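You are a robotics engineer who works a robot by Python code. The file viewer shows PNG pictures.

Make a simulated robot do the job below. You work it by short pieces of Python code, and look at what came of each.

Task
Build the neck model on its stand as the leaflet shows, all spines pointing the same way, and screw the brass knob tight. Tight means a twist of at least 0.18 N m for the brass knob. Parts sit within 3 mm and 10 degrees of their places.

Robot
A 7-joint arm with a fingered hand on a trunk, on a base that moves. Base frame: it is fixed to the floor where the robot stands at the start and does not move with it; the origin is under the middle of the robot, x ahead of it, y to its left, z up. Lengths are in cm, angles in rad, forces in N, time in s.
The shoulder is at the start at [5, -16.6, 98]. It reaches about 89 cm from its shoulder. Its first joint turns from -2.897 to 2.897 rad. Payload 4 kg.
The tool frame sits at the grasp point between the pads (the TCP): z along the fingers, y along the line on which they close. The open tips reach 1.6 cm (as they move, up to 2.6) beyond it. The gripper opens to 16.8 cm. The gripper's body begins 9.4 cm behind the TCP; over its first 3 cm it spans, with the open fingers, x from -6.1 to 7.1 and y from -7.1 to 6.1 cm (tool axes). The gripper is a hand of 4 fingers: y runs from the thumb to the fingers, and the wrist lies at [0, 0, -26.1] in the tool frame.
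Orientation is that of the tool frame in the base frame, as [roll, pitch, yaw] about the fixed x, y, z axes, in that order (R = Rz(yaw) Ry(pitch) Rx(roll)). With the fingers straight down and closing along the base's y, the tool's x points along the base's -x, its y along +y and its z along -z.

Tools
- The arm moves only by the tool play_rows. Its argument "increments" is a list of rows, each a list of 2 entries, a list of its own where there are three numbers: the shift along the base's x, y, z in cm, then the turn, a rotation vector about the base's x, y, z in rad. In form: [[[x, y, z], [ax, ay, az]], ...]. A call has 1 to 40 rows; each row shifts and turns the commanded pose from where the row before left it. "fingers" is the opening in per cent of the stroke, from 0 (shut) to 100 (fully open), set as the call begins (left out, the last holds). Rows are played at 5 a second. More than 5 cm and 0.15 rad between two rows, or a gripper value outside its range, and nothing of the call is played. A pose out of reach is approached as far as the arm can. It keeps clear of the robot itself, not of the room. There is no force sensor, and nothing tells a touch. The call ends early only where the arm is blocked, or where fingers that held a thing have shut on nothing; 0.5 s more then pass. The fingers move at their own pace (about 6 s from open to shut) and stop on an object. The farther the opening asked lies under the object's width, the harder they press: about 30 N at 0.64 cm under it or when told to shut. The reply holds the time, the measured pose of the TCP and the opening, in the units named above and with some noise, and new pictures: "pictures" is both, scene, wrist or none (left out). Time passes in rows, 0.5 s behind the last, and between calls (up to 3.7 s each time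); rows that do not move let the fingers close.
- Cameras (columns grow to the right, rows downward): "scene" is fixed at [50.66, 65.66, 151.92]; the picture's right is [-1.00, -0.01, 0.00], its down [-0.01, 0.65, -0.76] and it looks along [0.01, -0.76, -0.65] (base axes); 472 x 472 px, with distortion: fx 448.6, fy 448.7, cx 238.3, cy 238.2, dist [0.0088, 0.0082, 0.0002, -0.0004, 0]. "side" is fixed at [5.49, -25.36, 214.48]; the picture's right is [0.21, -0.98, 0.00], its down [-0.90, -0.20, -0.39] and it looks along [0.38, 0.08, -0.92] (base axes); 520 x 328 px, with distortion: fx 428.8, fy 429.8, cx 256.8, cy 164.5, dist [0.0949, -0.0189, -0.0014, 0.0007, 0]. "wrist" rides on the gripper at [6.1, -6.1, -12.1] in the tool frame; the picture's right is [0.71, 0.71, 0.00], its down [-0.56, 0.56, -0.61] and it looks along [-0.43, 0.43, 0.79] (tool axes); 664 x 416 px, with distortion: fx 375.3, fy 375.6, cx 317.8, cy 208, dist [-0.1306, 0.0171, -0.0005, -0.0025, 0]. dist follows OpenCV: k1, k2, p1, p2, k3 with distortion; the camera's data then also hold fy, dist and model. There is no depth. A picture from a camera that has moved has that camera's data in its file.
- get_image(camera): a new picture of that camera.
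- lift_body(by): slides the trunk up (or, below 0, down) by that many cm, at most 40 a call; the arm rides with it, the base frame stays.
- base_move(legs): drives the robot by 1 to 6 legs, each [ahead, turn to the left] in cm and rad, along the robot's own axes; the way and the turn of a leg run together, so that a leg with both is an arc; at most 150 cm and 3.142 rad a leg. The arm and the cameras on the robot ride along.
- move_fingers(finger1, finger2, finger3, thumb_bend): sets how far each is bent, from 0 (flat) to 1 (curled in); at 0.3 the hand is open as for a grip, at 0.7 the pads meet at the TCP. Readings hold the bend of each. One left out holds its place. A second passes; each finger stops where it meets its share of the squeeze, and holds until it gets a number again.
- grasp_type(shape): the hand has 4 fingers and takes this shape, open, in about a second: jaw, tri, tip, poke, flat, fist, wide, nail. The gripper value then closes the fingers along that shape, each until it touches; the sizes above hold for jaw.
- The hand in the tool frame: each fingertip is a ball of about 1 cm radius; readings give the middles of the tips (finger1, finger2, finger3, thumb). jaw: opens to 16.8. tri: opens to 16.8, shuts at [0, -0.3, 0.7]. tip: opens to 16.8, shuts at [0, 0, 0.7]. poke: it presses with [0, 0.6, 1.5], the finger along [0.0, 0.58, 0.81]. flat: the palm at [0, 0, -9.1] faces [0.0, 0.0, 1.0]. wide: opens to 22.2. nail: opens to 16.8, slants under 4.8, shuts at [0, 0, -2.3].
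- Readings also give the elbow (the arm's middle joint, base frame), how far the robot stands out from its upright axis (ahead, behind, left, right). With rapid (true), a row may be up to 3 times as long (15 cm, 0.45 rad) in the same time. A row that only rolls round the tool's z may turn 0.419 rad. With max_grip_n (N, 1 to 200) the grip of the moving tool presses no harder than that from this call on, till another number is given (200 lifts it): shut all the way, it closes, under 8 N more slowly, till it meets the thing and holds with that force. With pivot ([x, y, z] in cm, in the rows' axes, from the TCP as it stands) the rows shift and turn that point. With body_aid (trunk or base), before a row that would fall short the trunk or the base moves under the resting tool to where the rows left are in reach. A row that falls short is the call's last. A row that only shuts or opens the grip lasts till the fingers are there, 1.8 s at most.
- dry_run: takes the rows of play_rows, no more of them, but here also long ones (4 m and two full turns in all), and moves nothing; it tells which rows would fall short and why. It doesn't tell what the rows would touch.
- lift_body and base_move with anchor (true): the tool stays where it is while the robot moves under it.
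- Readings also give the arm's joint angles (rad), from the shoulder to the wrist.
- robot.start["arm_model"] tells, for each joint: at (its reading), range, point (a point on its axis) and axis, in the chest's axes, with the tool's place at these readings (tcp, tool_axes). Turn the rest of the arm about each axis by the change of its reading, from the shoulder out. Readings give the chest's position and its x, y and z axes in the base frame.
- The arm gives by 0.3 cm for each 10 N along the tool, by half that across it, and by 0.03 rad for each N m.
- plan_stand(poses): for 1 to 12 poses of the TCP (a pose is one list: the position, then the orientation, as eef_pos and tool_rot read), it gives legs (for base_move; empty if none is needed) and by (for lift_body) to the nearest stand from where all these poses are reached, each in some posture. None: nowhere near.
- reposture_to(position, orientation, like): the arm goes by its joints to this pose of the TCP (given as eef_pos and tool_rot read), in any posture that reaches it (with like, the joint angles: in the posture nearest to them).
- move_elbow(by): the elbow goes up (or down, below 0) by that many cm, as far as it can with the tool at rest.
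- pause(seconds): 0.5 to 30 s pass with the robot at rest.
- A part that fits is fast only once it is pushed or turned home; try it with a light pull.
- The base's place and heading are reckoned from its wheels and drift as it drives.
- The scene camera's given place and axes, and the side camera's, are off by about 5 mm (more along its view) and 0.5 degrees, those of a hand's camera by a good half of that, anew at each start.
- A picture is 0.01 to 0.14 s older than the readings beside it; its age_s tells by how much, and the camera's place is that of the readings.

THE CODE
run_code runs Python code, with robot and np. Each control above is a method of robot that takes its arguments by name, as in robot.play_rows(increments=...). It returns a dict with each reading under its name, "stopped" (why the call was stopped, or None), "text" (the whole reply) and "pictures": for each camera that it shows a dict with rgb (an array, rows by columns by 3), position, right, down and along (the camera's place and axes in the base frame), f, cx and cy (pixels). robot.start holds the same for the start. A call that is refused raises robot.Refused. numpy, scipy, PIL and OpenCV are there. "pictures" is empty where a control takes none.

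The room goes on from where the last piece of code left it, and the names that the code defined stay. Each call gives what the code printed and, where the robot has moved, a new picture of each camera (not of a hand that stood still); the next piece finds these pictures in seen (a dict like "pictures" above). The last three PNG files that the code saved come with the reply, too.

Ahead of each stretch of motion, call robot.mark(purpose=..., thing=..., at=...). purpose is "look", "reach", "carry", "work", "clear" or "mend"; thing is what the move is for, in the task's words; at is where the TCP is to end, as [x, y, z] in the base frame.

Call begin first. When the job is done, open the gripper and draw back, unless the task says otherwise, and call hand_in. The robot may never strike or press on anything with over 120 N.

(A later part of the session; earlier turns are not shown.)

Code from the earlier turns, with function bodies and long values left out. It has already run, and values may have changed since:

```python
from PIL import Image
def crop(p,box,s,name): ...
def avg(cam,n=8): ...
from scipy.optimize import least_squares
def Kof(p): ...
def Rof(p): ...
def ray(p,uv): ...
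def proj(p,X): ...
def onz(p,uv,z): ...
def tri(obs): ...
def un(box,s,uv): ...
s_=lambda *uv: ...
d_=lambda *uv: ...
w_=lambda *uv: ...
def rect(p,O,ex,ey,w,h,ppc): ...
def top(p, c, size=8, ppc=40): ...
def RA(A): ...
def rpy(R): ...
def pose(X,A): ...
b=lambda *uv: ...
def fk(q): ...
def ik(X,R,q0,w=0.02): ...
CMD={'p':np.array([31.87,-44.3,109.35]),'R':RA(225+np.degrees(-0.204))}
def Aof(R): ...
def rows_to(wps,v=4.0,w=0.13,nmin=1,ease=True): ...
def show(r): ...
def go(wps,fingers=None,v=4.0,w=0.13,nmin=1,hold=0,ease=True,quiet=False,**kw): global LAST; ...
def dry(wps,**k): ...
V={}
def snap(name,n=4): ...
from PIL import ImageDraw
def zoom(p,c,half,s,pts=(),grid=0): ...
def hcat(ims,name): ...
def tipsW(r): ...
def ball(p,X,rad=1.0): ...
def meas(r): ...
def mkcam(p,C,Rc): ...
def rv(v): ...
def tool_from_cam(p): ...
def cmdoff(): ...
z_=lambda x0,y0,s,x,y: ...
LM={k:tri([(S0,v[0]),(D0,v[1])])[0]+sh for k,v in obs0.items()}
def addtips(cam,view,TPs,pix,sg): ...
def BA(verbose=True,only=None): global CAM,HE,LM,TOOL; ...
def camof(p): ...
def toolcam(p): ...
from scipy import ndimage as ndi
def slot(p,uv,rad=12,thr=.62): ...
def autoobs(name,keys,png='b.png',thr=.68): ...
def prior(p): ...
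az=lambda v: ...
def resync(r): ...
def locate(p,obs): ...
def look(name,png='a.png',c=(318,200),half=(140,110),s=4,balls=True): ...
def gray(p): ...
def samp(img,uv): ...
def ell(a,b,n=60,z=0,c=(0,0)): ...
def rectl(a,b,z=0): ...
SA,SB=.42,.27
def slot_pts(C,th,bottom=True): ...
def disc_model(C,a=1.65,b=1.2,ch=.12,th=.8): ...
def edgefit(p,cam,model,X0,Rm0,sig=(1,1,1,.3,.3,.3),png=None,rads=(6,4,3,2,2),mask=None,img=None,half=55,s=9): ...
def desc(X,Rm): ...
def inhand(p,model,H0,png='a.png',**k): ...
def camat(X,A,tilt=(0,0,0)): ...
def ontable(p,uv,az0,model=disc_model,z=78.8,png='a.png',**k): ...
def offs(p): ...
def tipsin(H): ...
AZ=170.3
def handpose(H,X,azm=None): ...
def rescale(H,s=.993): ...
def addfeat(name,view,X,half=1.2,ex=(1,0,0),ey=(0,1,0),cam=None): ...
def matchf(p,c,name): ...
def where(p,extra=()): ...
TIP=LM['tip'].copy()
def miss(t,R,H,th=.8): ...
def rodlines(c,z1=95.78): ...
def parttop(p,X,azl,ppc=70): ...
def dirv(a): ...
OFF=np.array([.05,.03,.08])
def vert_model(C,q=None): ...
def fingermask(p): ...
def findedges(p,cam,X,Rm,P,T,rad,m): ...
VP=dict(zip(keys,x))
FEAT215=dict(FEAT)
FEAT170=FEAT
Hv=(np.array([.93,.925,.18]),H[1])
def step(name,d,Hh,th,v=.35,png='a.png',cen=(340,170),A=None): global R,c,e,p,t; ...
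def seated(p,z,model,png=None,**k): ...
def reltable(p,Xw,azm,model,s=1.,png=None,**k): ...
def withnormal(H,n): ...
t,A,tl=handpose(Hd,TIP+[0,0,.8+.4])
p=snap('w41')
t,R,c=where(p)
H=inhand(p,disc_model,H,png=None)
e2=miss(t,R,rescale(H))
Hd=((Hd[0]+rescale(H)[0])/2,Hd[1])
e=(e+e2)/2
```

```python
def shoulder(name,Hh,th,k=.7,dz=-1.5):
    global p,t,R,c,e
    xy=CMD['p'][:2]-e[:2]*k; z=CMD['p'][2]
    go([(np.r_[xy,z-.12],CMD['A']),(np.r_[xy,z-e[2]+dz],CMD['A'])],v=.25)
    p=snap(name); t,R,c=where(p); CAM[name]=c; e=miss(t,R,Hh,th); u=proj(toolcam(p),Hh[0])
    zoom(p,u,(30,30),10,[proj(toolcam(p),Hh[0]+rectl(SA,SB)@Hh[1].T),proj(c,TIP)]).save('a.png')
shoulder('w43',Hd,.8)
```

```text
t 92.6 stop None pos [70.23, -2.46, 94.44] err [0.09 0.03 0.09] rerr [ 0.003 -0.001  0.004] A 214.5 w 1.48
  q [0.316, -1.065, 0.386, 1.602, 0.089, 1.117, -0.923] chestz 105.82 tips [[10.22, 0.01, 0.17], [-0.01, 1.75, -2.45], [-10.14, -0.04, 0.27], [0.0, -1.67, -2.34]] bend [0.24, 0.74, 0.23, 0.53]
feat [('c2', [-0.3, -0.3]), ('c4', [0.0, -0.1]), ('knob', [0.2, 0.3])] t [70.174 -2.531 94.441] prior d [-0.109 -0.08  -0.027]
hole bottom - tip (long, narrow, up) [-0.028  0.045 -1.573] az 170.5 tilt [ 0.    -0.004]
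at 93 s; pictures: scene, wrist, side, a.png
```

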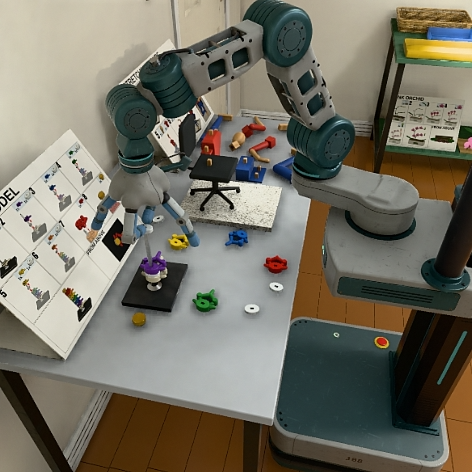

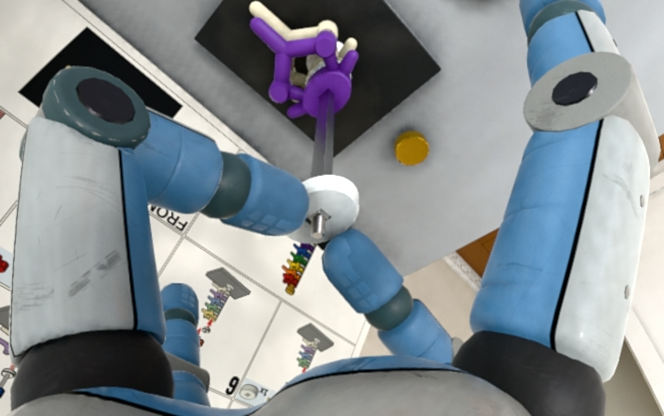

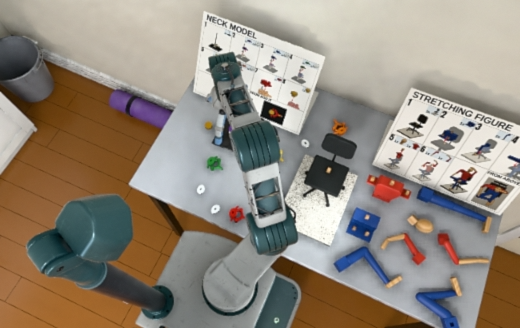

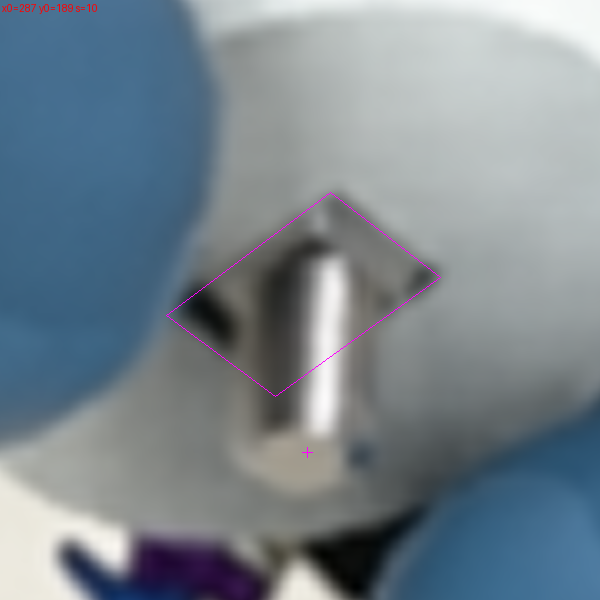

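```python
r=go([(np.r_[CMD['p'][:2],88.6],CMD['A'])],v=1.3)
robot.mark(purpose='clear',thing='second white disc',at=[70,-2.4,100])
r=go([(CMD['p'],CMD['A'])],fingers=22,max_grip_n=200)
q=snap('w44'); seated(q,86.1,disc_model)
def topw(c,X,z,size=14,ppc=45):
    im=Image.fromarray(top(c,[X[0],X[1],z],size,ppc)); d=ImageDraw.Draw(im)
    f=lambda Y:((X[1]+size/2-Y[1])*ppc,(X[0]+size/2-Y[0])*ppc)
    return im,d,f
c=CAM['w2']; print([onz(c,u,79.25) for u in [(150,0),(138,38)]],[onz(c,u,78.0) for u in [(156,0),(144,38)]])
hcat([zoom(q,(316,185),(70,110),3),zoom(V['w2'],(180,30),(70,30),7)],'a.png')
c=CAM['w1']
hcat([topw(CAM['w1'],LM['blue'],79.25)[0],topw(CAM['w28'],LM['blue'],79.25)[0]],'b.png')
nomask=np.zeros((416,664))
for v in ('w0','w1'):
    X,Rm,i=edgefit(V[v],CAM[v],vert_model,LM['blue'],rv([0,0,np.radians(310)]),sig=(.05,.05,.01,.0005,.0005,.3),mask=nomask,rads=(2,1.5,1.5)); print(desc(X,Rm),i['med'])
```

```text
t 94.4 stop None pos [70.2, -2.49, 88.6] err [0.06 0.   0.  ] rerr [ 0.001 -0.001  0.003] A 214.5 w 1.47
  q [0.332, -1.08, 0.475, 1.681, 0.066, 0.951, -0.899] chestz 105.82 tips [[10.22, 0.01, 0.17], [0.01, 1.67, -2.29], [-10.14, -0.04, 0.27], [0.0, -1.67, -2.34]] bend [0.24, 0.74, 0.23, 0.53]
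t 95.7 stop None pos [70.2, -2.48, 88.61] err [0.06 0.01 0.01] rerr [ 0.003 -0.001  0.004] A 214.5 w 3.74
  q [0.332, -1.08, 0.475, 1.681, 0.066, 0.949, -0.899] chestz 105.82 tips [[12.36, -0.04, -1.2], [-0.12, 2.76, -2.31], [-12.28, -0.01, -1.15], [0.02, -2.79, -2.25]] bend [0.05, 0.68, 0.06, 0.45]
seat X [70.021 -2.467 86.109] az 171.6 normal [ 0.024 -0.019] expected 86.1 123 0.1
[array([ 53.097, -25.155,  79.25 ]), array([ 56.794, -25.959,  79.25 ])] [array([ 53.276, -25.052,  78.   ]), array([ 57.091, -25.851,  78.   ])]
X [ 50.605 -20.377  79.502] az -50.2 normal [ 0. -0.] 0.12
X [ 50.581 -20.388  79.499] az -50.3 normal [0. 0.] 0.2
at 96 s; pictures: scene, wrist, side, a.png, b.png
```

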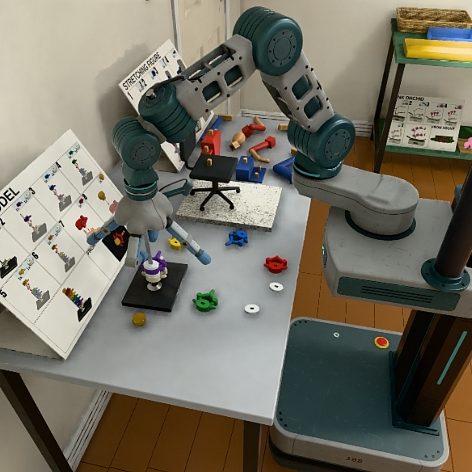

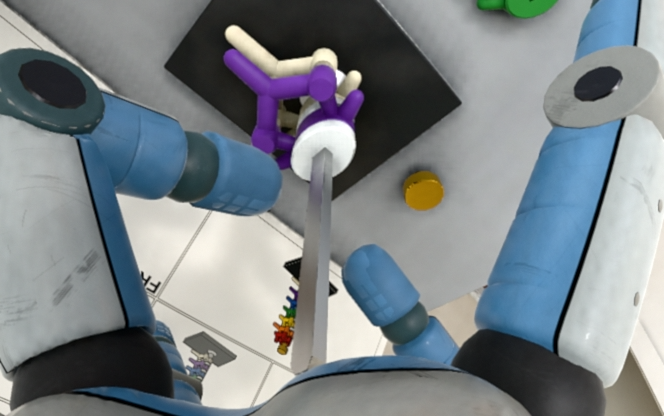

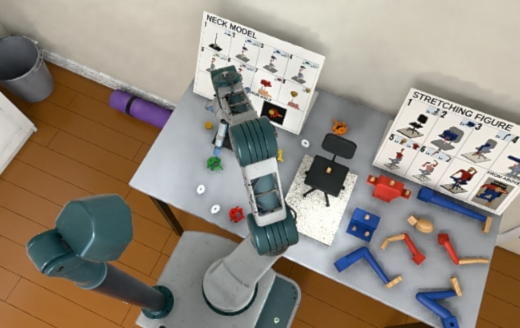

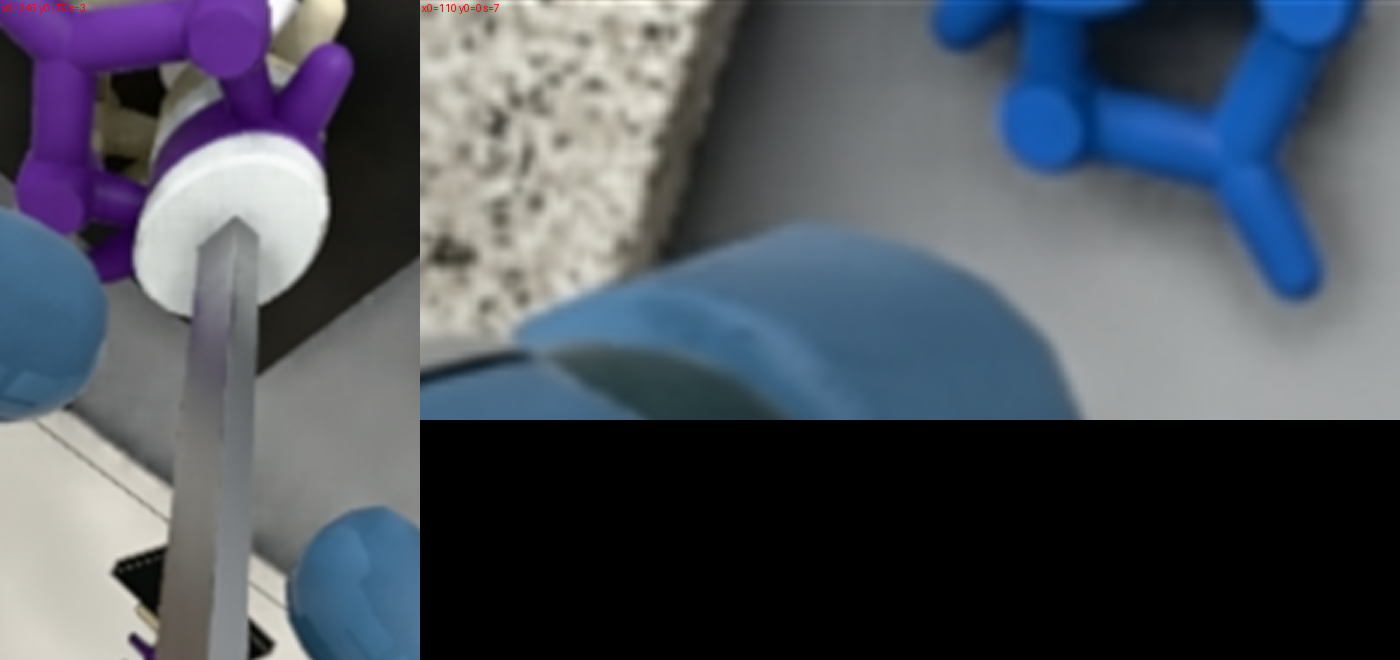

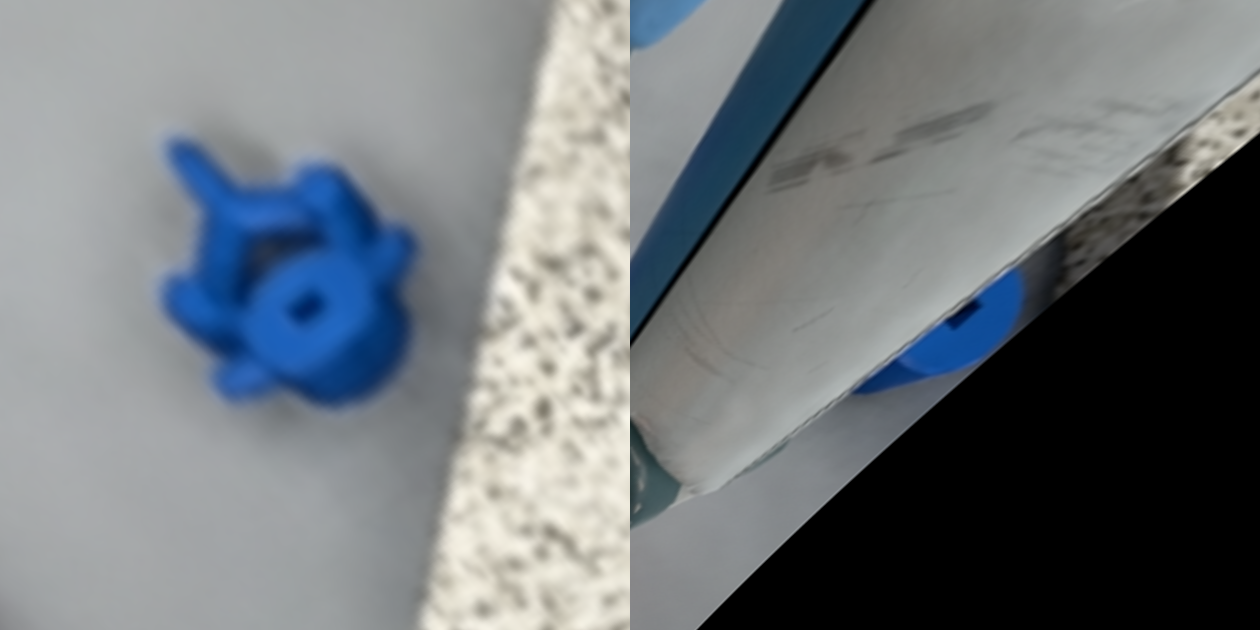

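```python
Z3=np.zeros(3)
g=np.array([50.6,-20.38,79.5])+1.27*dirv(39.8)-OFF
wps=[(np.r_[CMD['p'][:2],97.5],218,Z3),([68,-4,100.3],232),([59,-12,98],272),(np.r_[g[:2]+[.6,.6],89],305),(np.r_[g[:2],82.5],309.8)]
dry(wps+[(np.r_[g[:2],79.7],309.8)],v=3)
r=robot.grasp_type(shape='jaw')
robot.mark(purpose='reach',thing='blue vertebra',at=[float(g[0]),float(g[1]),79.8])
r=go(wps,fingers=28.5,v=3)
p=look('w45',c=(318,160),half=(140,110),s=4,balls=False)
```

```text
21 every row is in reach
fingertips at the last pose, as now bent (base frame): [[50.5, -31.9, 81.0], [48.8, -19.4, 82.1], [52.7, -7.4, 80.9], [54.4, -19.9, 82.1]]
t 101.1 stop None pos [51.51, -19.6, 82.64] err [-0.02 -0.    0.14] rerr [-0.004  0.001 -0.002] A 309.7 w 4.78
  q [0.939, -1.52, 0.206, 2.367, 0.002, 0.569, -2.672] chestz 105.89 tips [[3.31, 0.0, 0.69], [0.01, 3.32, 0.75], [-3.3, 0.02, 0.68], [0.04, -3.41, 0.72]] bend [0.59, 0.59, 0.59, 0.58]
at 101 s; pictures: scene, wrist, side, a.png
```

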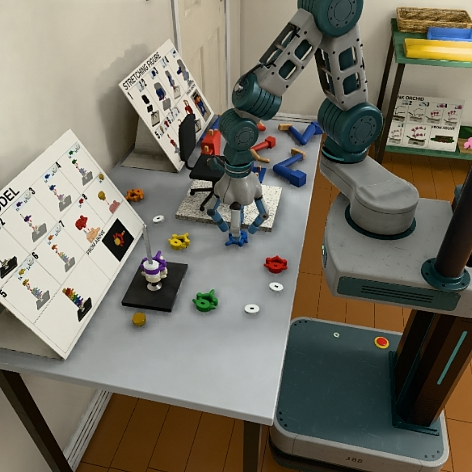

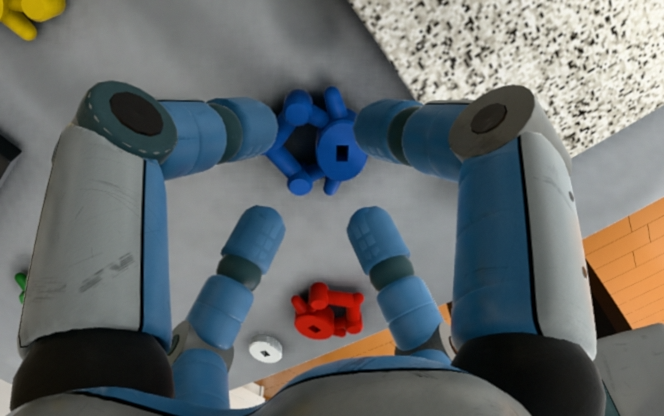

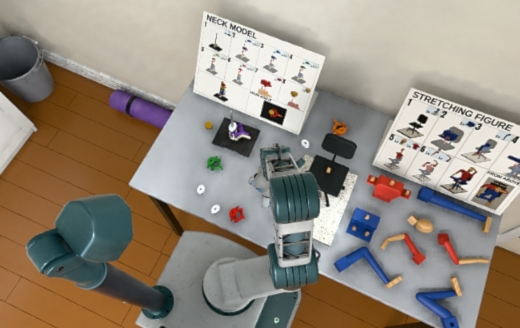

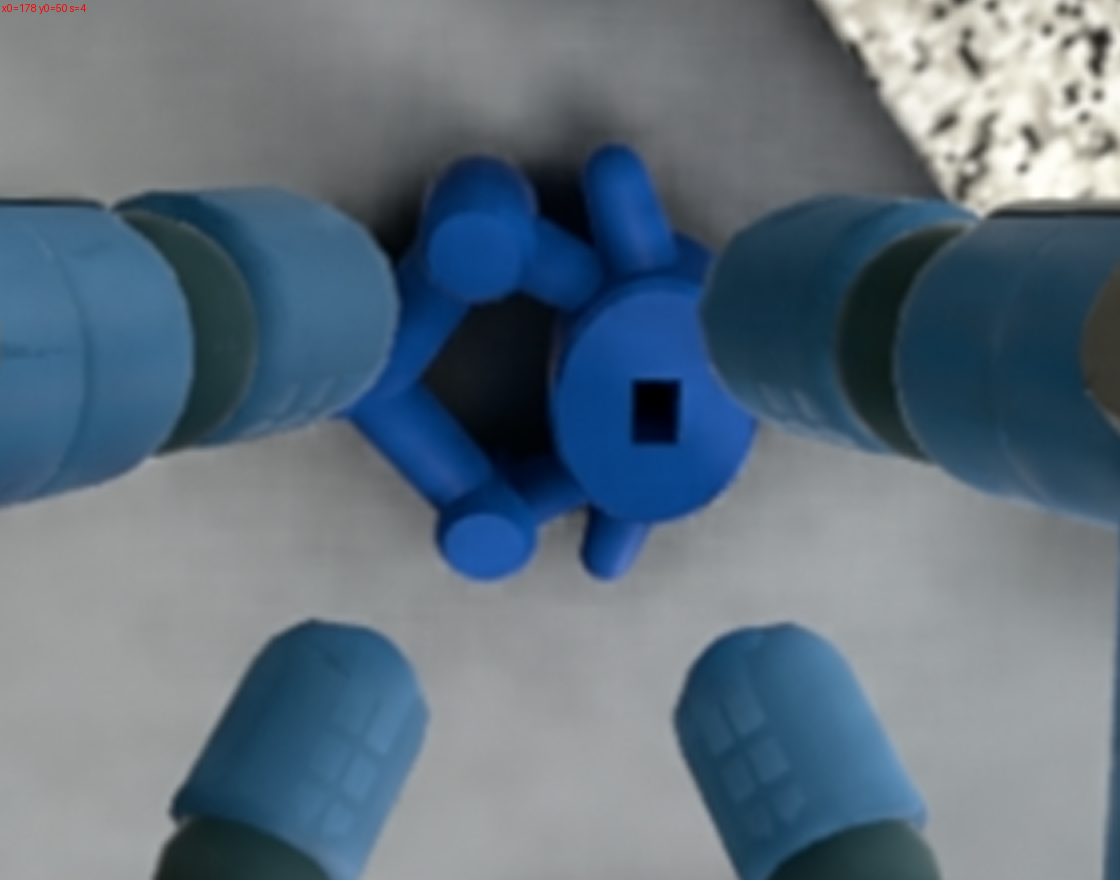

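```python
def fingermask(p):
    f=p['f32']; m=(f[...,2]>1.25*f[...,0])&(f[...,2]-f[...,0]>18)&(f[...,1]>f[...,0]*1.1)&(f[...,2]>f[...,1])&(f[...,2]<1.72*f[...,1])
    return ndi.binary_dilation(ndi.binary_opening(m,iterations=2),iterations=2).astype(float)
p=V['w45'];p['contact']=True; H,R,a=reltable(p,np.array([50.6,-20.38,79.5]),309.8,vert_model,png='b.png',s=6,half=62,rads=(4,3,2,2))
GV=np.array([.9,.9,.28]); d=R@(H[0]-GV); print(d)
c=camof(p); print([onz(c,z_(178,50,4,*u),79.55) for u in [(815,0),(945,195)]])
assert np.linalg.norm(d[:2])<.3 and abs(d[2]+2.8)<.25
r=go([(CMD['p']+d,(a%360+309.8)/2)],v=1.2)
p=snap('w46');p['contact']=True; H,R,a=reltable(p,np.array([50.6,-20.38,79.5]),309.8,vert_model,rads=(4,3,2,2))
assert np.linalg.norm(H[0]-GV)<.25
r=go([(CMD['p'],CMD['A'])],fingers=0,hold=1,max_grip_n=8)
q=snap('w47'); H=inhand(q,vert_model,H,png=None,rads=(4,3,2,2))
hcat([zoom(p,(338,175),(95,90),3),zoom(q,(338,175),(95,90),3)],'a.png')
```

```text
in tool [-26.096  35.016  77.844] world [19.044  9.351  4.619] az -50.3 [-0.  0.] 160 0.12
[-31.507  29.755 -77.659]
[array([ 52.558, -24.789,  79.55 ]), array([ 50.108, -24.265,  79.55 ])]
Traceback (most recent call last):
  File "code61", line 8, in <module>
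    assert np.linalg.norm(d[:2])<.3 and abs(d[2]+2.8)<.25
           ^^^^^^^^^^^^^^^^^^^^^^^^^^^^^^^^^^^^^^^^^^^^^^
AssertionError
at 101 s; pictures: b.png
```

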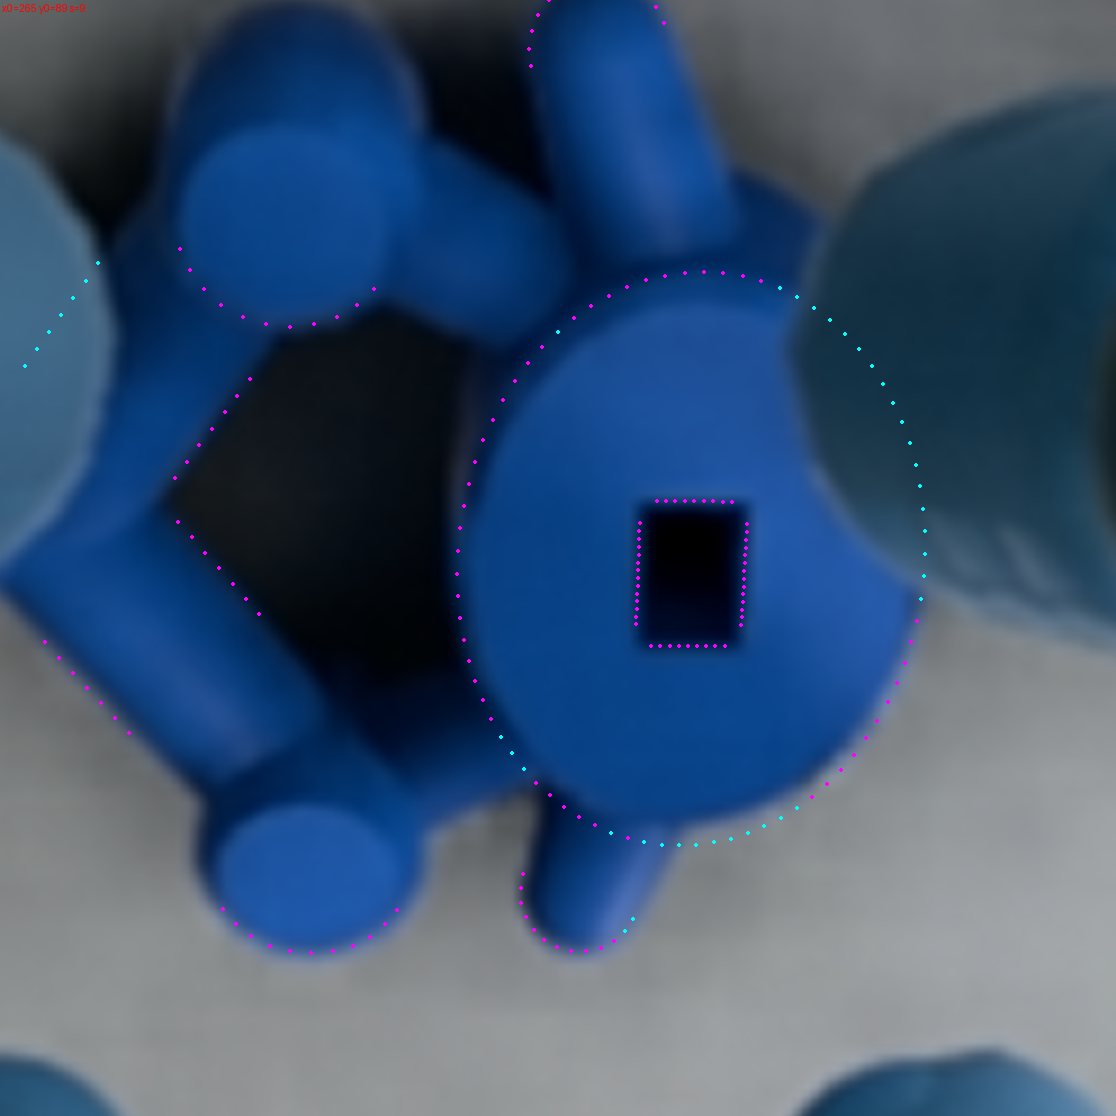

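```python
_old=vert_model
def vert_model(C,q=None):
    q=q or VP; P,T=_old(C,q); n0=len(slot_pts(C,1.5,False)[0]); P=list(P[:n0])+list(P[n0+80:]); T=list(T[:n0])+list(T[n0+80:])
    for t in np.linspace(0,2*np.pi,80,endpoint=False):
        tan=np.array([-1.65*np.sin(t),1.2*np.cos(t),0]);tan/=np.linalg.norm(tan);n=np.array([tan[1],-tan[0],0])
        v=C-np.array([1.65*np.cos(t),1.2*np.sin(t),0]); E=np.array([q['a']*np.cos(t),q['b']*np.sin(t),0])
        if v@n>0: continue
        P.append(E-[0,0,.12] if v@(n+[0,0,1])>0 else E-n*.12);T.append(tan)
    return np.array(P),np.array(T)
keys=list(VP); v0=np.array([VP[k] for k in keys]); x=np.r_[v0,np.radians(161.4)]
for it in range(3):
    D=[]
    for v in ('w27','w28'):
        Rm=rv([0,0,x[-1]]); C=Rm.T@(CAM[v]['position']-LM['purple']); P,T=vert_model(C,dict(zip(keys,x))); D.append((v,C)+findedges(V[v],CAM[v],LM['purple'],Rm,P,T,2.5,fingermask(V[v])))
    f=lambda x: np.r_[np.concatenate([((proj(CAM[v],LM['purple']+vert_model(C,dict(zip(keys,x)))[0]@rv([0,0,x[-1]]).T)-E)*N).sum(1)[ok]/.3 for v,C,E,N,ok in D]),(x[:-1]-v0)/.1]
    s=least_squares(f,x,loss='cauchy',f_scale=1.5); x=s.x
VP=dict(zip(keys,x)); print({k:round(float(v),3) for k,v in VP.items()},np.degrees(x[-1]),np.median(np.abs(s.fun))*.3)
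for v in ('w28','w30','w31','w32'): inhand(V[v],vert_model,Hv,png=None,rads=(4,3,2,2))
p=V['w45']; H,R,a=reltable(p,np.array([50.6,-20.38,79.5]),309.8,vert_model,rads=(4,3,2,2))
GV=np.array([.9,.9,.28]); d=R@(H[0]-GV); print(d)
```

```text
{'a': 1.634, 'b': 1.162, 'px': 1.881, 'py': 1.992, 'pr': 0.527, 'pz': -0.024, 'tx': 2.491, 'ty': 0.5, 'tr': 0.337, 'lr': 0.478, 'ly': 3.381, 'zm': -0.73} 161.37931658133084 0.10453766149498998
in tool [0.924 0.826 0.259] axis [ 0.703 -0.711  0.003] normal [ 0.004  0.    -1.   ] 161 0.1
in tool [0.98  0.874 0.075] axis [ 0.71  -0.704 -0.015] normal [ 0.001  0.022 -1.   ] 136 0.2
in tool [0.967 0.867 0.05 ] axis [ 0.71  -0.704 -0.015] normal [-0.008  0.014 -1.   ] 127 0.12
in tool [0.974 0.858 0.037] axis [ 0.709 -0.705 -0.015] normal [-0.01   0.011 -1.   ] 126 0.11
in tool [0.816 0.805 3.089] world [ 50.651 -20.341  79.468] az -50.3 [-0.  0.] 149 0.19
[ 0.1    0.063 -2.809]
at 101 s; pictures: none, as the robot has not moved
```

```python
r=go([(CMD['p']+d,309.8)],v=1.2)
p=snap('w46');p['contact']=True; H0,R,a=reltable(p,np.array([50.6,-20.38,79.5]),309.8,vert_model,rads=(4,3,2,2))
assert np.linalg.norm(H0[0]-GV)<.25
r=go([(CMD['p'],CMD['A'])],fingers=0,hold=1,max_grip_n=8)
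SG=(1,1,1,.003,.003,.3)
q=snap('w47'); H=inhand(q,vert_model,H0,png=None,rads=(4,3,2,2),sig=SG)
hcat([zoom(p,(338,175),(95,90),3),zoom(q,(338,175),(95,90),3)],'a.png')
```

```text
t 102.2 stop None pos [51.56, -19.54, 79.82] err [-0.07 -0.01  0.13] rerr [-0.002  0.002 -0.004] A 309.5 w 4.78
  q [0.927, -1.506, 0.304, 2.375, 0.002, 0.464, -2.674] chestz 105.89 tips [[3.31, 0.0, 0.69], [0.01, 3.32, 0.75], [-3.3, 0.02, 0.68], [0.04, -3.41, 0.72]] bend [0.59, 0.59, 0.59, 0.58]
in tool [0.906 0.898 0.22 ] world [ 50.659 -20.339  79.585] az -50.2 [-0.  0.] 150 0.2
t 103.4 stop None pos [51.55, -19.55, 79.8] err [-0.08 -0.02  0.11] rerr [-0.002  0.001 -0.004] A 309.5 w 4.18
  q [0.929, -1.508, 0.302, 2.377, 0.002, 0.463, -2.674] chestz 105.89 tips [[3.09, 0.09, 0.64], [-0.03, 3.03, 0.68], [-2.93, 0.01, 0.61], [0.01, -2.88, 0.58]] bend [0.61, 0.6, 0.61, 0.6]
in tool [0.963 0.866 0.124] axis [ 0.707 -0.707 -0.013] normal [ 0.001  0.019 -1.   ] 131 0.1
at 103 s; pictures: scene, wrist, side, a.png
```

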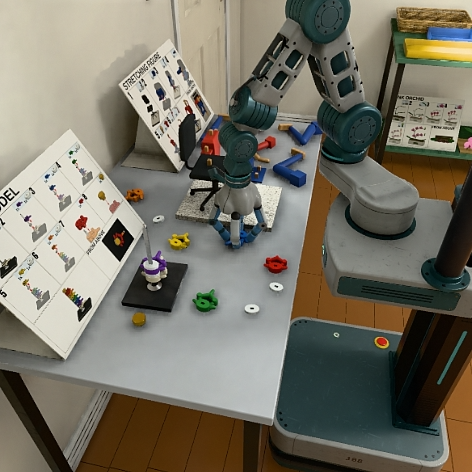

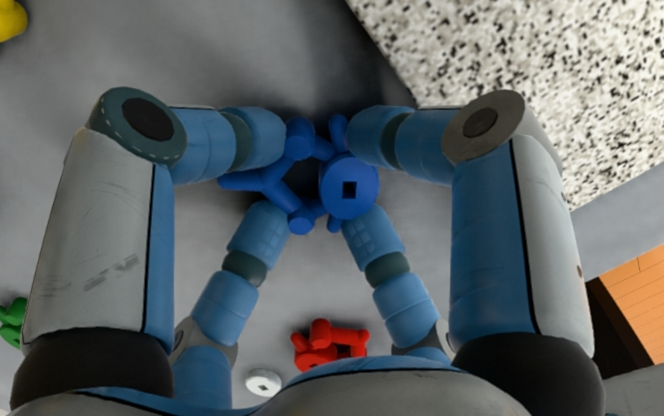

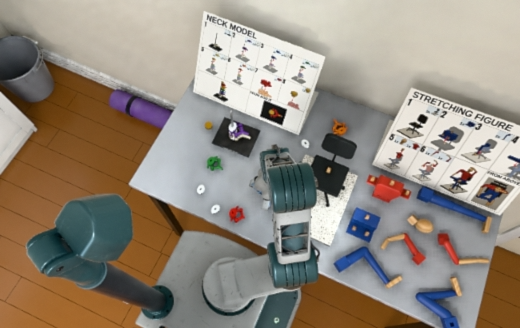

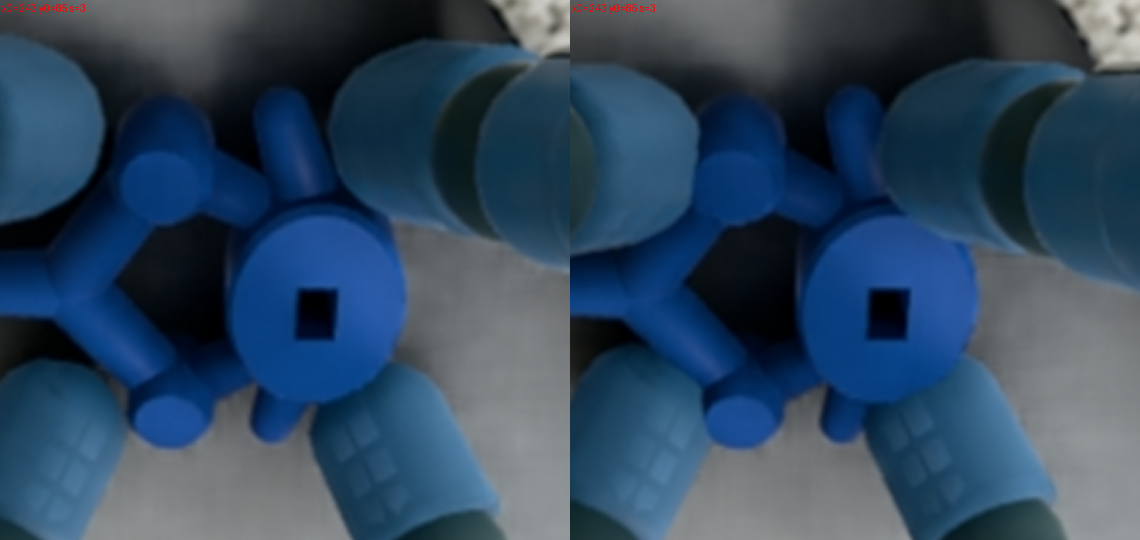

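```python
def vinhand(p,H0):
    H=inhand(p,vert_model,H0,png=None,rads=(4,3,2,2),sig=SG); tc=toolcam(p); u=slot(p,proj(tc,H[0]),16,.7)
    u=proj(tc,H[0]) if u is None or np.linalg.norm(u-proj(tc,H[0]))>1.5 else (u+proj(tc,H[0]))/2
    o,d=ray(tc,u); Xs=o+d*(-(o[0]-o[1])/(d[0]-d[1])); Xf=o+d*(H[0][2]+.11-o[2])/d[2]; print('  slot',u,'sym',Xs,'fit',Xf)
    return withnormal(((Xs+Xf)/2,H[1]),H0[1][:2,2])
robot.mark(purpose='carry',thing='blue vertebra',at=[69.8,-3.7,88.6])
r=go([(CMD['p']+[0,0,2.5],CMD['A'])],v=1.2)
p=snap('w48'); Hv=vinhand(p,H0); assert np.linalg.norm(Hv[0]-[.92,.92,.2])<.25
FEAT=FEAT170
t,A,tl=handpose(Hv,TIP+[0,0,1.5+.4]); t=t-OFF; print(t,A,tl)
r=go([([52.6,-18.6,91],300),([60,-11.5,100],245),(t+[-.4,-.4,2.3],A+4,tl),(t,A,tl)],v=3.5,w=.14)
p=snap('w49'); t,R,c=where(p); Hv=vinhand(p,H0); e=miss(t,R,Hv,1.5)
zoom(p,(335,130),(90,110),3,rodlines(c)).save('a.png')
```

```text
t 104.5 stop None pos [51.68, -19.59, 82.36] err [ 0.05 -0.06  0.17] rerr [-0.001 -0.001 -0.005] A 309.5 w 4.18
  q [0.927, -1.506, 0.213, 2.372, 0.002, 0.557, -2.676] chestz 105.89 tips [[3.09, 0.09, 0.64], [-0.03, 3.03, 0.68], [-2.93, 0.01, 0.61], [0.01, -2.88, 0.58]] bend [0.61, 0.6, 0.61, 0.6]
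in tool [0.963 0.855 0.11 ] axis [ 0.708 -0.706 -0.014] normal [-0.    0.02 -1.  ] 128 0.19
  slot [348.763 189.797] sym [0.912 0.912 0.218] fit [0.911 0.913 0.22 ]
[69.725 -3.743 98.875] 170.3733544771879 [ 0.002 -0.    -0.   ]
t 109.2 stop None pos [69.83, -3.84, 99.04] err [ 0.11 -0.1   0.17] rerr [-0.003 -0.005  0.001] A 170.4 w 4.25
  q [0.339, -1.031, 0.353, 1.492, 0.005, 1.293, -0.134] chestz 106.04 tips [[2.92, -0.03, 0.6], [0.03, 2.91, 0.67], [-2.93, 0.01, 0.61], [0.01, -2.88, 0.58]] bend [0.61, 0.61, 0.61, 0.6]
feat [('knob', [-0.1, 0.0]), ('yellow', [0.1, -0.1]), ('plate', [-0.0, 0.1])] t [69.793 -3.86  98.967] prior d [-0.013 -0.041 -0.031]
in tool [0.962 0.822 0.033] axis [ 0.708 -0.706 -0.018] normal [-0.02   0.005 -1.   ] 125 0.1
  slot [348.454 190.29 ] sym [0.902 0.902 0.185] fit [0.92  0.878 0.143]
hole bottom - tip (long, narrow, up) [-0.035  0.16   0.466] az 170.3 tilt [-0.004  0.002]
at 109 s; pictures: scene, wrist, side, a.png
```

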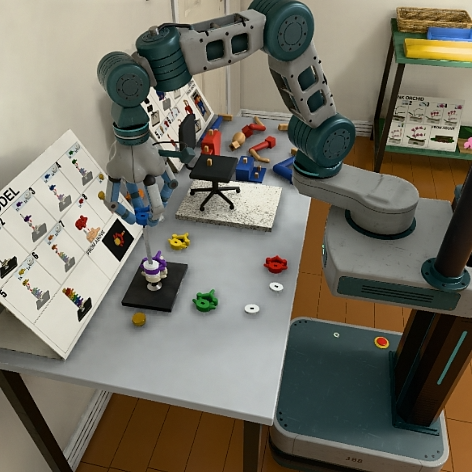

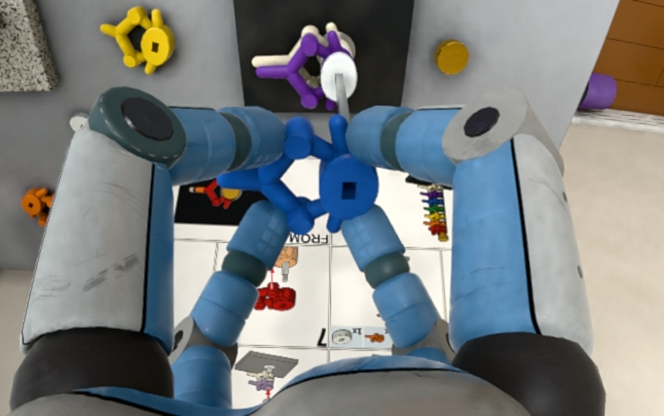

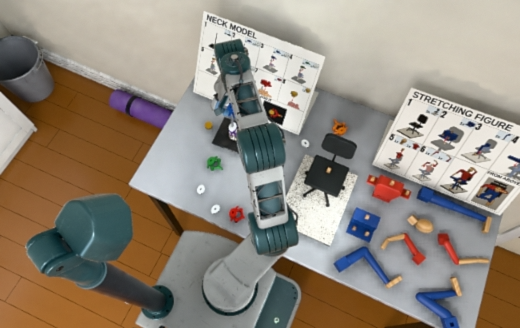

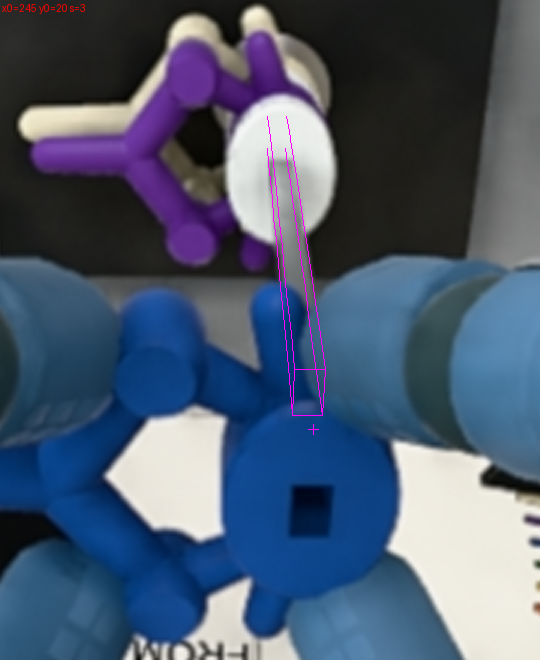

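```python
def lnarrow(e): return rv([0,0,-np.radians(AZ)])@e
step('w50',-e+[0,0,.06],Hv,1.5,v=.2)
if abs(lnarrow(e)[1])<.08 and abs(lnarrow(e)[0])<.15:
    step('w51',np.r_[-e[:2]*.6,-e[2]-.8],Hv,1.5,v=.35)
```

```text
t 110.6 stop None pos [69.78, -3.81, 98.5] err [ 0.06 -0.23  0.03] rerr [ 0.    -0.005  0.003] A 170.5 w 4.25
  q [0.34, -1.037, 0.358, 1.501, 0.005, 1.279, -0.133] chestz 106.04 tips [[2.92, -0.03, 0.6], [0.03, 2.91, 0.67], [-2.93, 0.01, 0.61], [0.01, -2.88, 0.58]] bend [0.61, 0.61, 0.61, 0.6]
feat [('knob', [-0.1, 0.1]), ('yellow', [0.1, -0.0]), ('plate', [-0.1, 0.0])] t [69.775 -3.728 98.542] prior d [ 0.031 -0.046  0.008]
hole bottom - tip (long, narrow, up) [0.008 0.032 0.041] az 170.4 tilt [-0.004  0.001]
t 111.9 stop None pos [69.86, -3.62, 97.68] err [ 0.13 -0.06  0.05] rerr [-0.001 -0.003  0.003] A 170.5 w 4.13
  q [0.344, -1.04, 0.367, 1.517, 0.005, 1.253, -0.131] chestz 106.04 tips [[2.92, -0.03, 0.6], [0.03, 2.91, 0.67], [-2.93, 0.01, 0.61], [0.01, -2.88, 0.58]] bend [0.61, 0.61, 0.61, 0.6]
feat [('knob', [-0.0, -0.0]), ('yellow', [0.1, -0.1]), ('plate', [-0.1, 0.1])] t [69.822 -3.701 97.678] prior d [-0.013 -0.028  0.01 ]
hole bottom - tip (long, narrow, up) [-0.034 -0.003 -0.823] az 170.4 tilt [-0.004  0.001]
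at 112 s; pictures: scene, wrist, side, a.png
```

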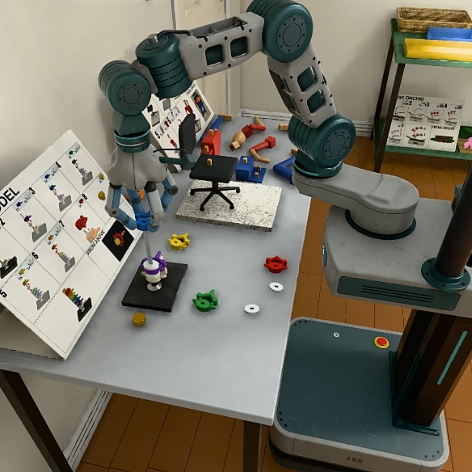

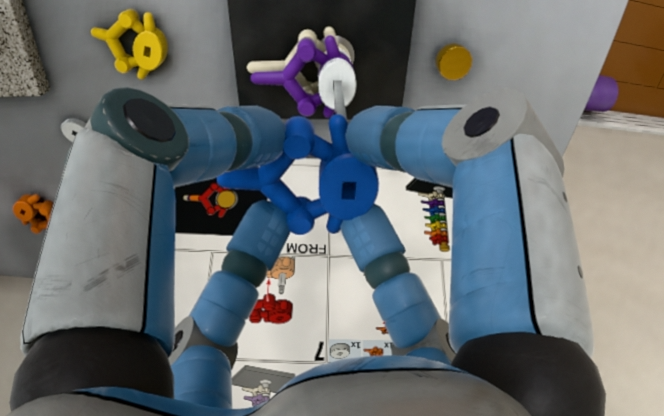

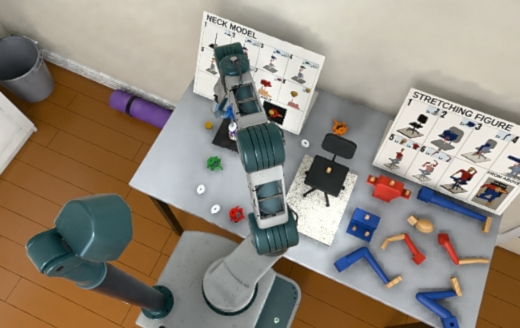

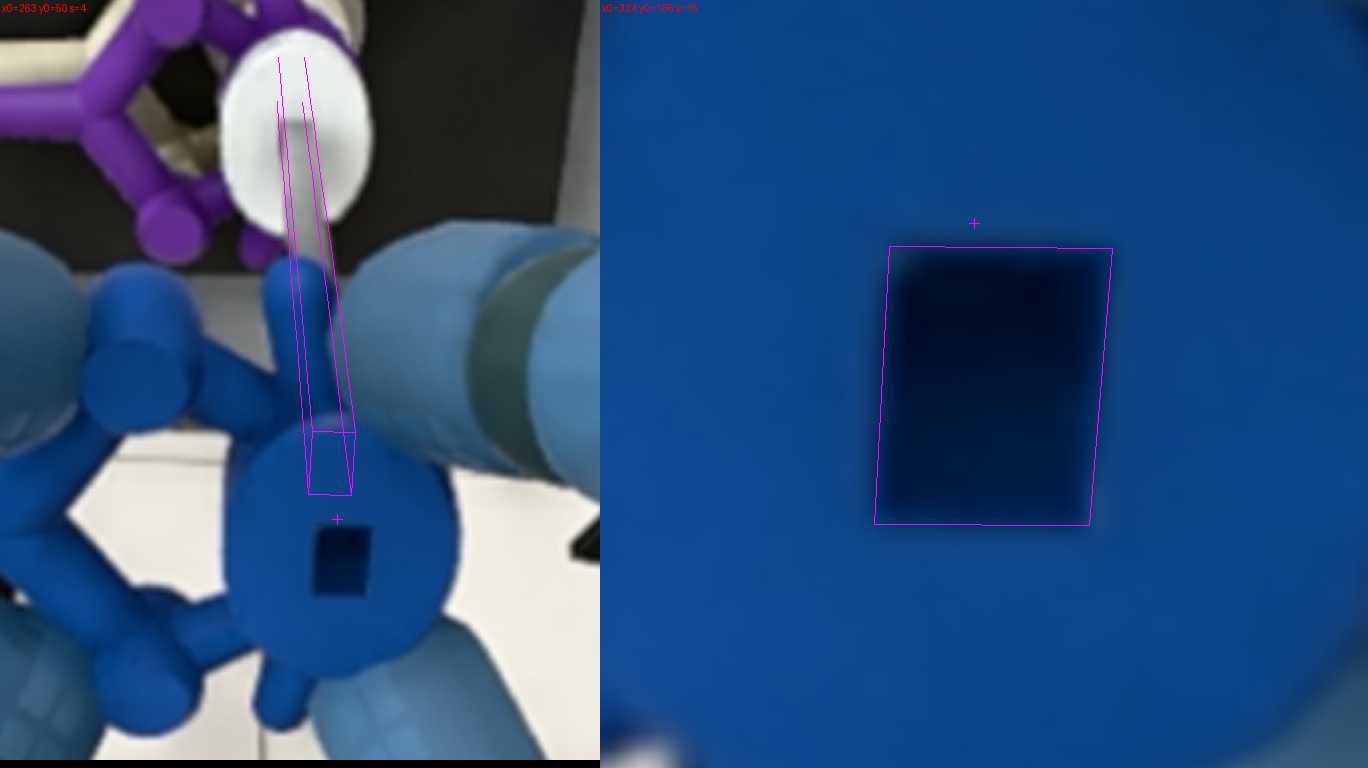

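```python
shoulder('w52',Hv,1.5)
```

```text
t 113.3 stop None pos [69.85, -3.73, 96.99] err [ 0.15 -0.17  0.04] rerr [-0.001 -0.003  0.003] A 170.5 w 4.13
  q [0.347, -1.045, 0.374, 1.529, 0.005, 1.234, -0.131] chestz 106.04 tips [[2.86, -0.02, 0.61], [0.03, 2.91, 0.67], [-2.93, 0.01, 0.61], [0.01, -2.88, 0.58]] bend [0.61, 0.61, 0.61, 0.6]
feat [('knob', [-0.0, 0.0]), ('yellow', [0.1, -0.1]), ('plate', [-0.1, 0.2])] t [69.81  -3.699 97.029] prior d [ 0.052 -0.012  0.038]
hole bottom - tip (long, narrow, up) [-0.021 -0.002 -1.472] az 170.5 tilt [-0.004  0.001]
at 113 s; pictures: scene, wrist, side, a.png
```

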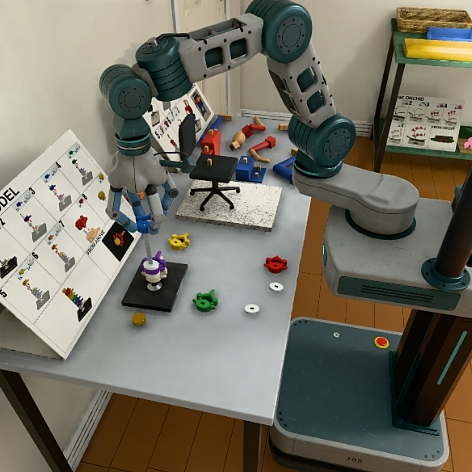

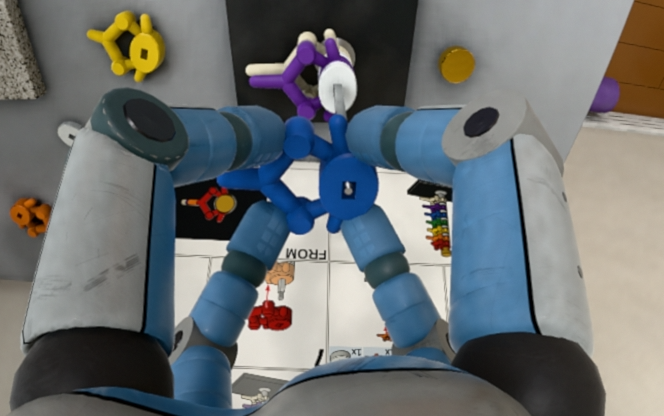

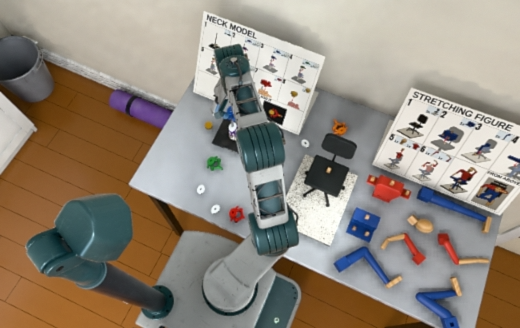

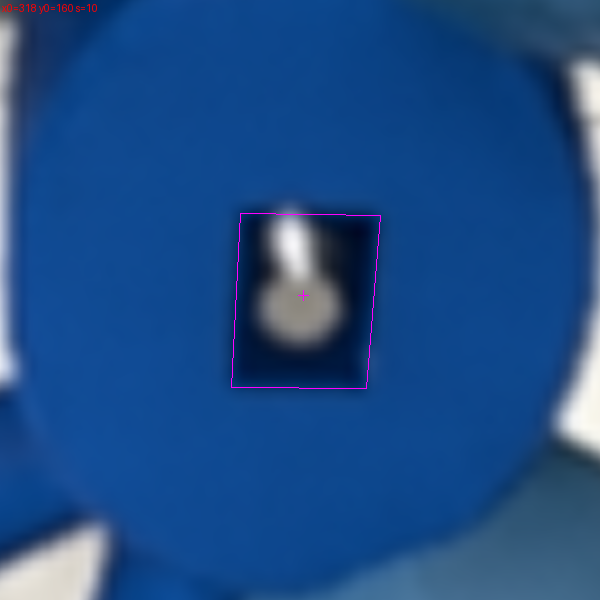

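```python
r=go([(np.r_[CMD['p'][:2],88.4],CMD['A'])],v=1.4)
robot.mark(purpose='clear',thing='blue vertebra',at=[69.7,-3.7,100])
r=go([(CMD['p'],CMD['A'])],fingers=36,max_grip_n=200)
q=snap('w53'); seated(q,87.55,vert_model,rads=(4,3,2,2)); S=avg('scene',4); Dd=avg('side',4)
for v,k,a0 in (('w6','dB',179),('w7','dB',179),('w45','dA',150)):
    V[v]['contact']=True; c=camof(V[v]); ontable(V[v],slot(V[v],proj(c,LM[k]),14 if k=='dB' else 8,.7),a0,png=None,rads=(3,2,2))
print(LM['dB'],LM['dA'],LM['green'],LM['red'])
hcat([zoom(q,(326,185),(90,110),3),zoom(S,(385,255),(80,70),6)],'a.png')
zoom(Dd,(215,265),(80,60),6).save('b.png')
```

```text
t 115.6 stop None pos [69.91, -3.69, 88.5] err [ 0.21 -0.13  0.1 ] rerr [-0.001 -0.003  0.003] A 170.5 w 4.18
  q [0.372, -1.075, 0.497, 1.656, 0.003, 0.984, -0.124] chestz 106.04 tips [[2.9, -0.03, 0.61], [0.03, 2.91, 0.67], [-2.93, 0.01, 0.61], [0.01, -2.88, 0.58]] bend [0.61, 0.61, 0.61, 0.6]
t 116.6 stop None pos [69.91, -3.67, 88.49] err [ 0.21 -0.11  0.09] rerr [ 0.    -0.005  0.003] A 170.5 w 6.12
  q [0.372, -1.075, 0.497, 1.656, 0.003, 0.983, -0.124] chestz 106.04 tips [[3.96, 0.03, 0.75], [-0.09, 3.97, 0.72], [-4.03, 0.03, 0.58], [0.04, -3.95, 0.55]] bend [0.56, 0.56, 0.56, 0.55]
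seat X [70.041 -2.427 87.622] az 170.3 normal [-0.002 -0.035] expected 87.55 130 0.2
X [48.449  3.466 78.647] az 177.7 normal [0.001 0.054] 144 0.09
X [48.42   3.44  78.534] az 177.1 normal [0.001 0.046] 146 0.1
X [42.99  -2.934 78.805] az 149.9 normal [-0. -0.] 146 0.1
[48.434  3.579 78.81 ] [42.899 -2.924 78.81 ] [58.937  2.819 79.506] [42.712 -8.924 79.522]
at 117 s; pictures: scene, wrist, side, a.png, b.png
```

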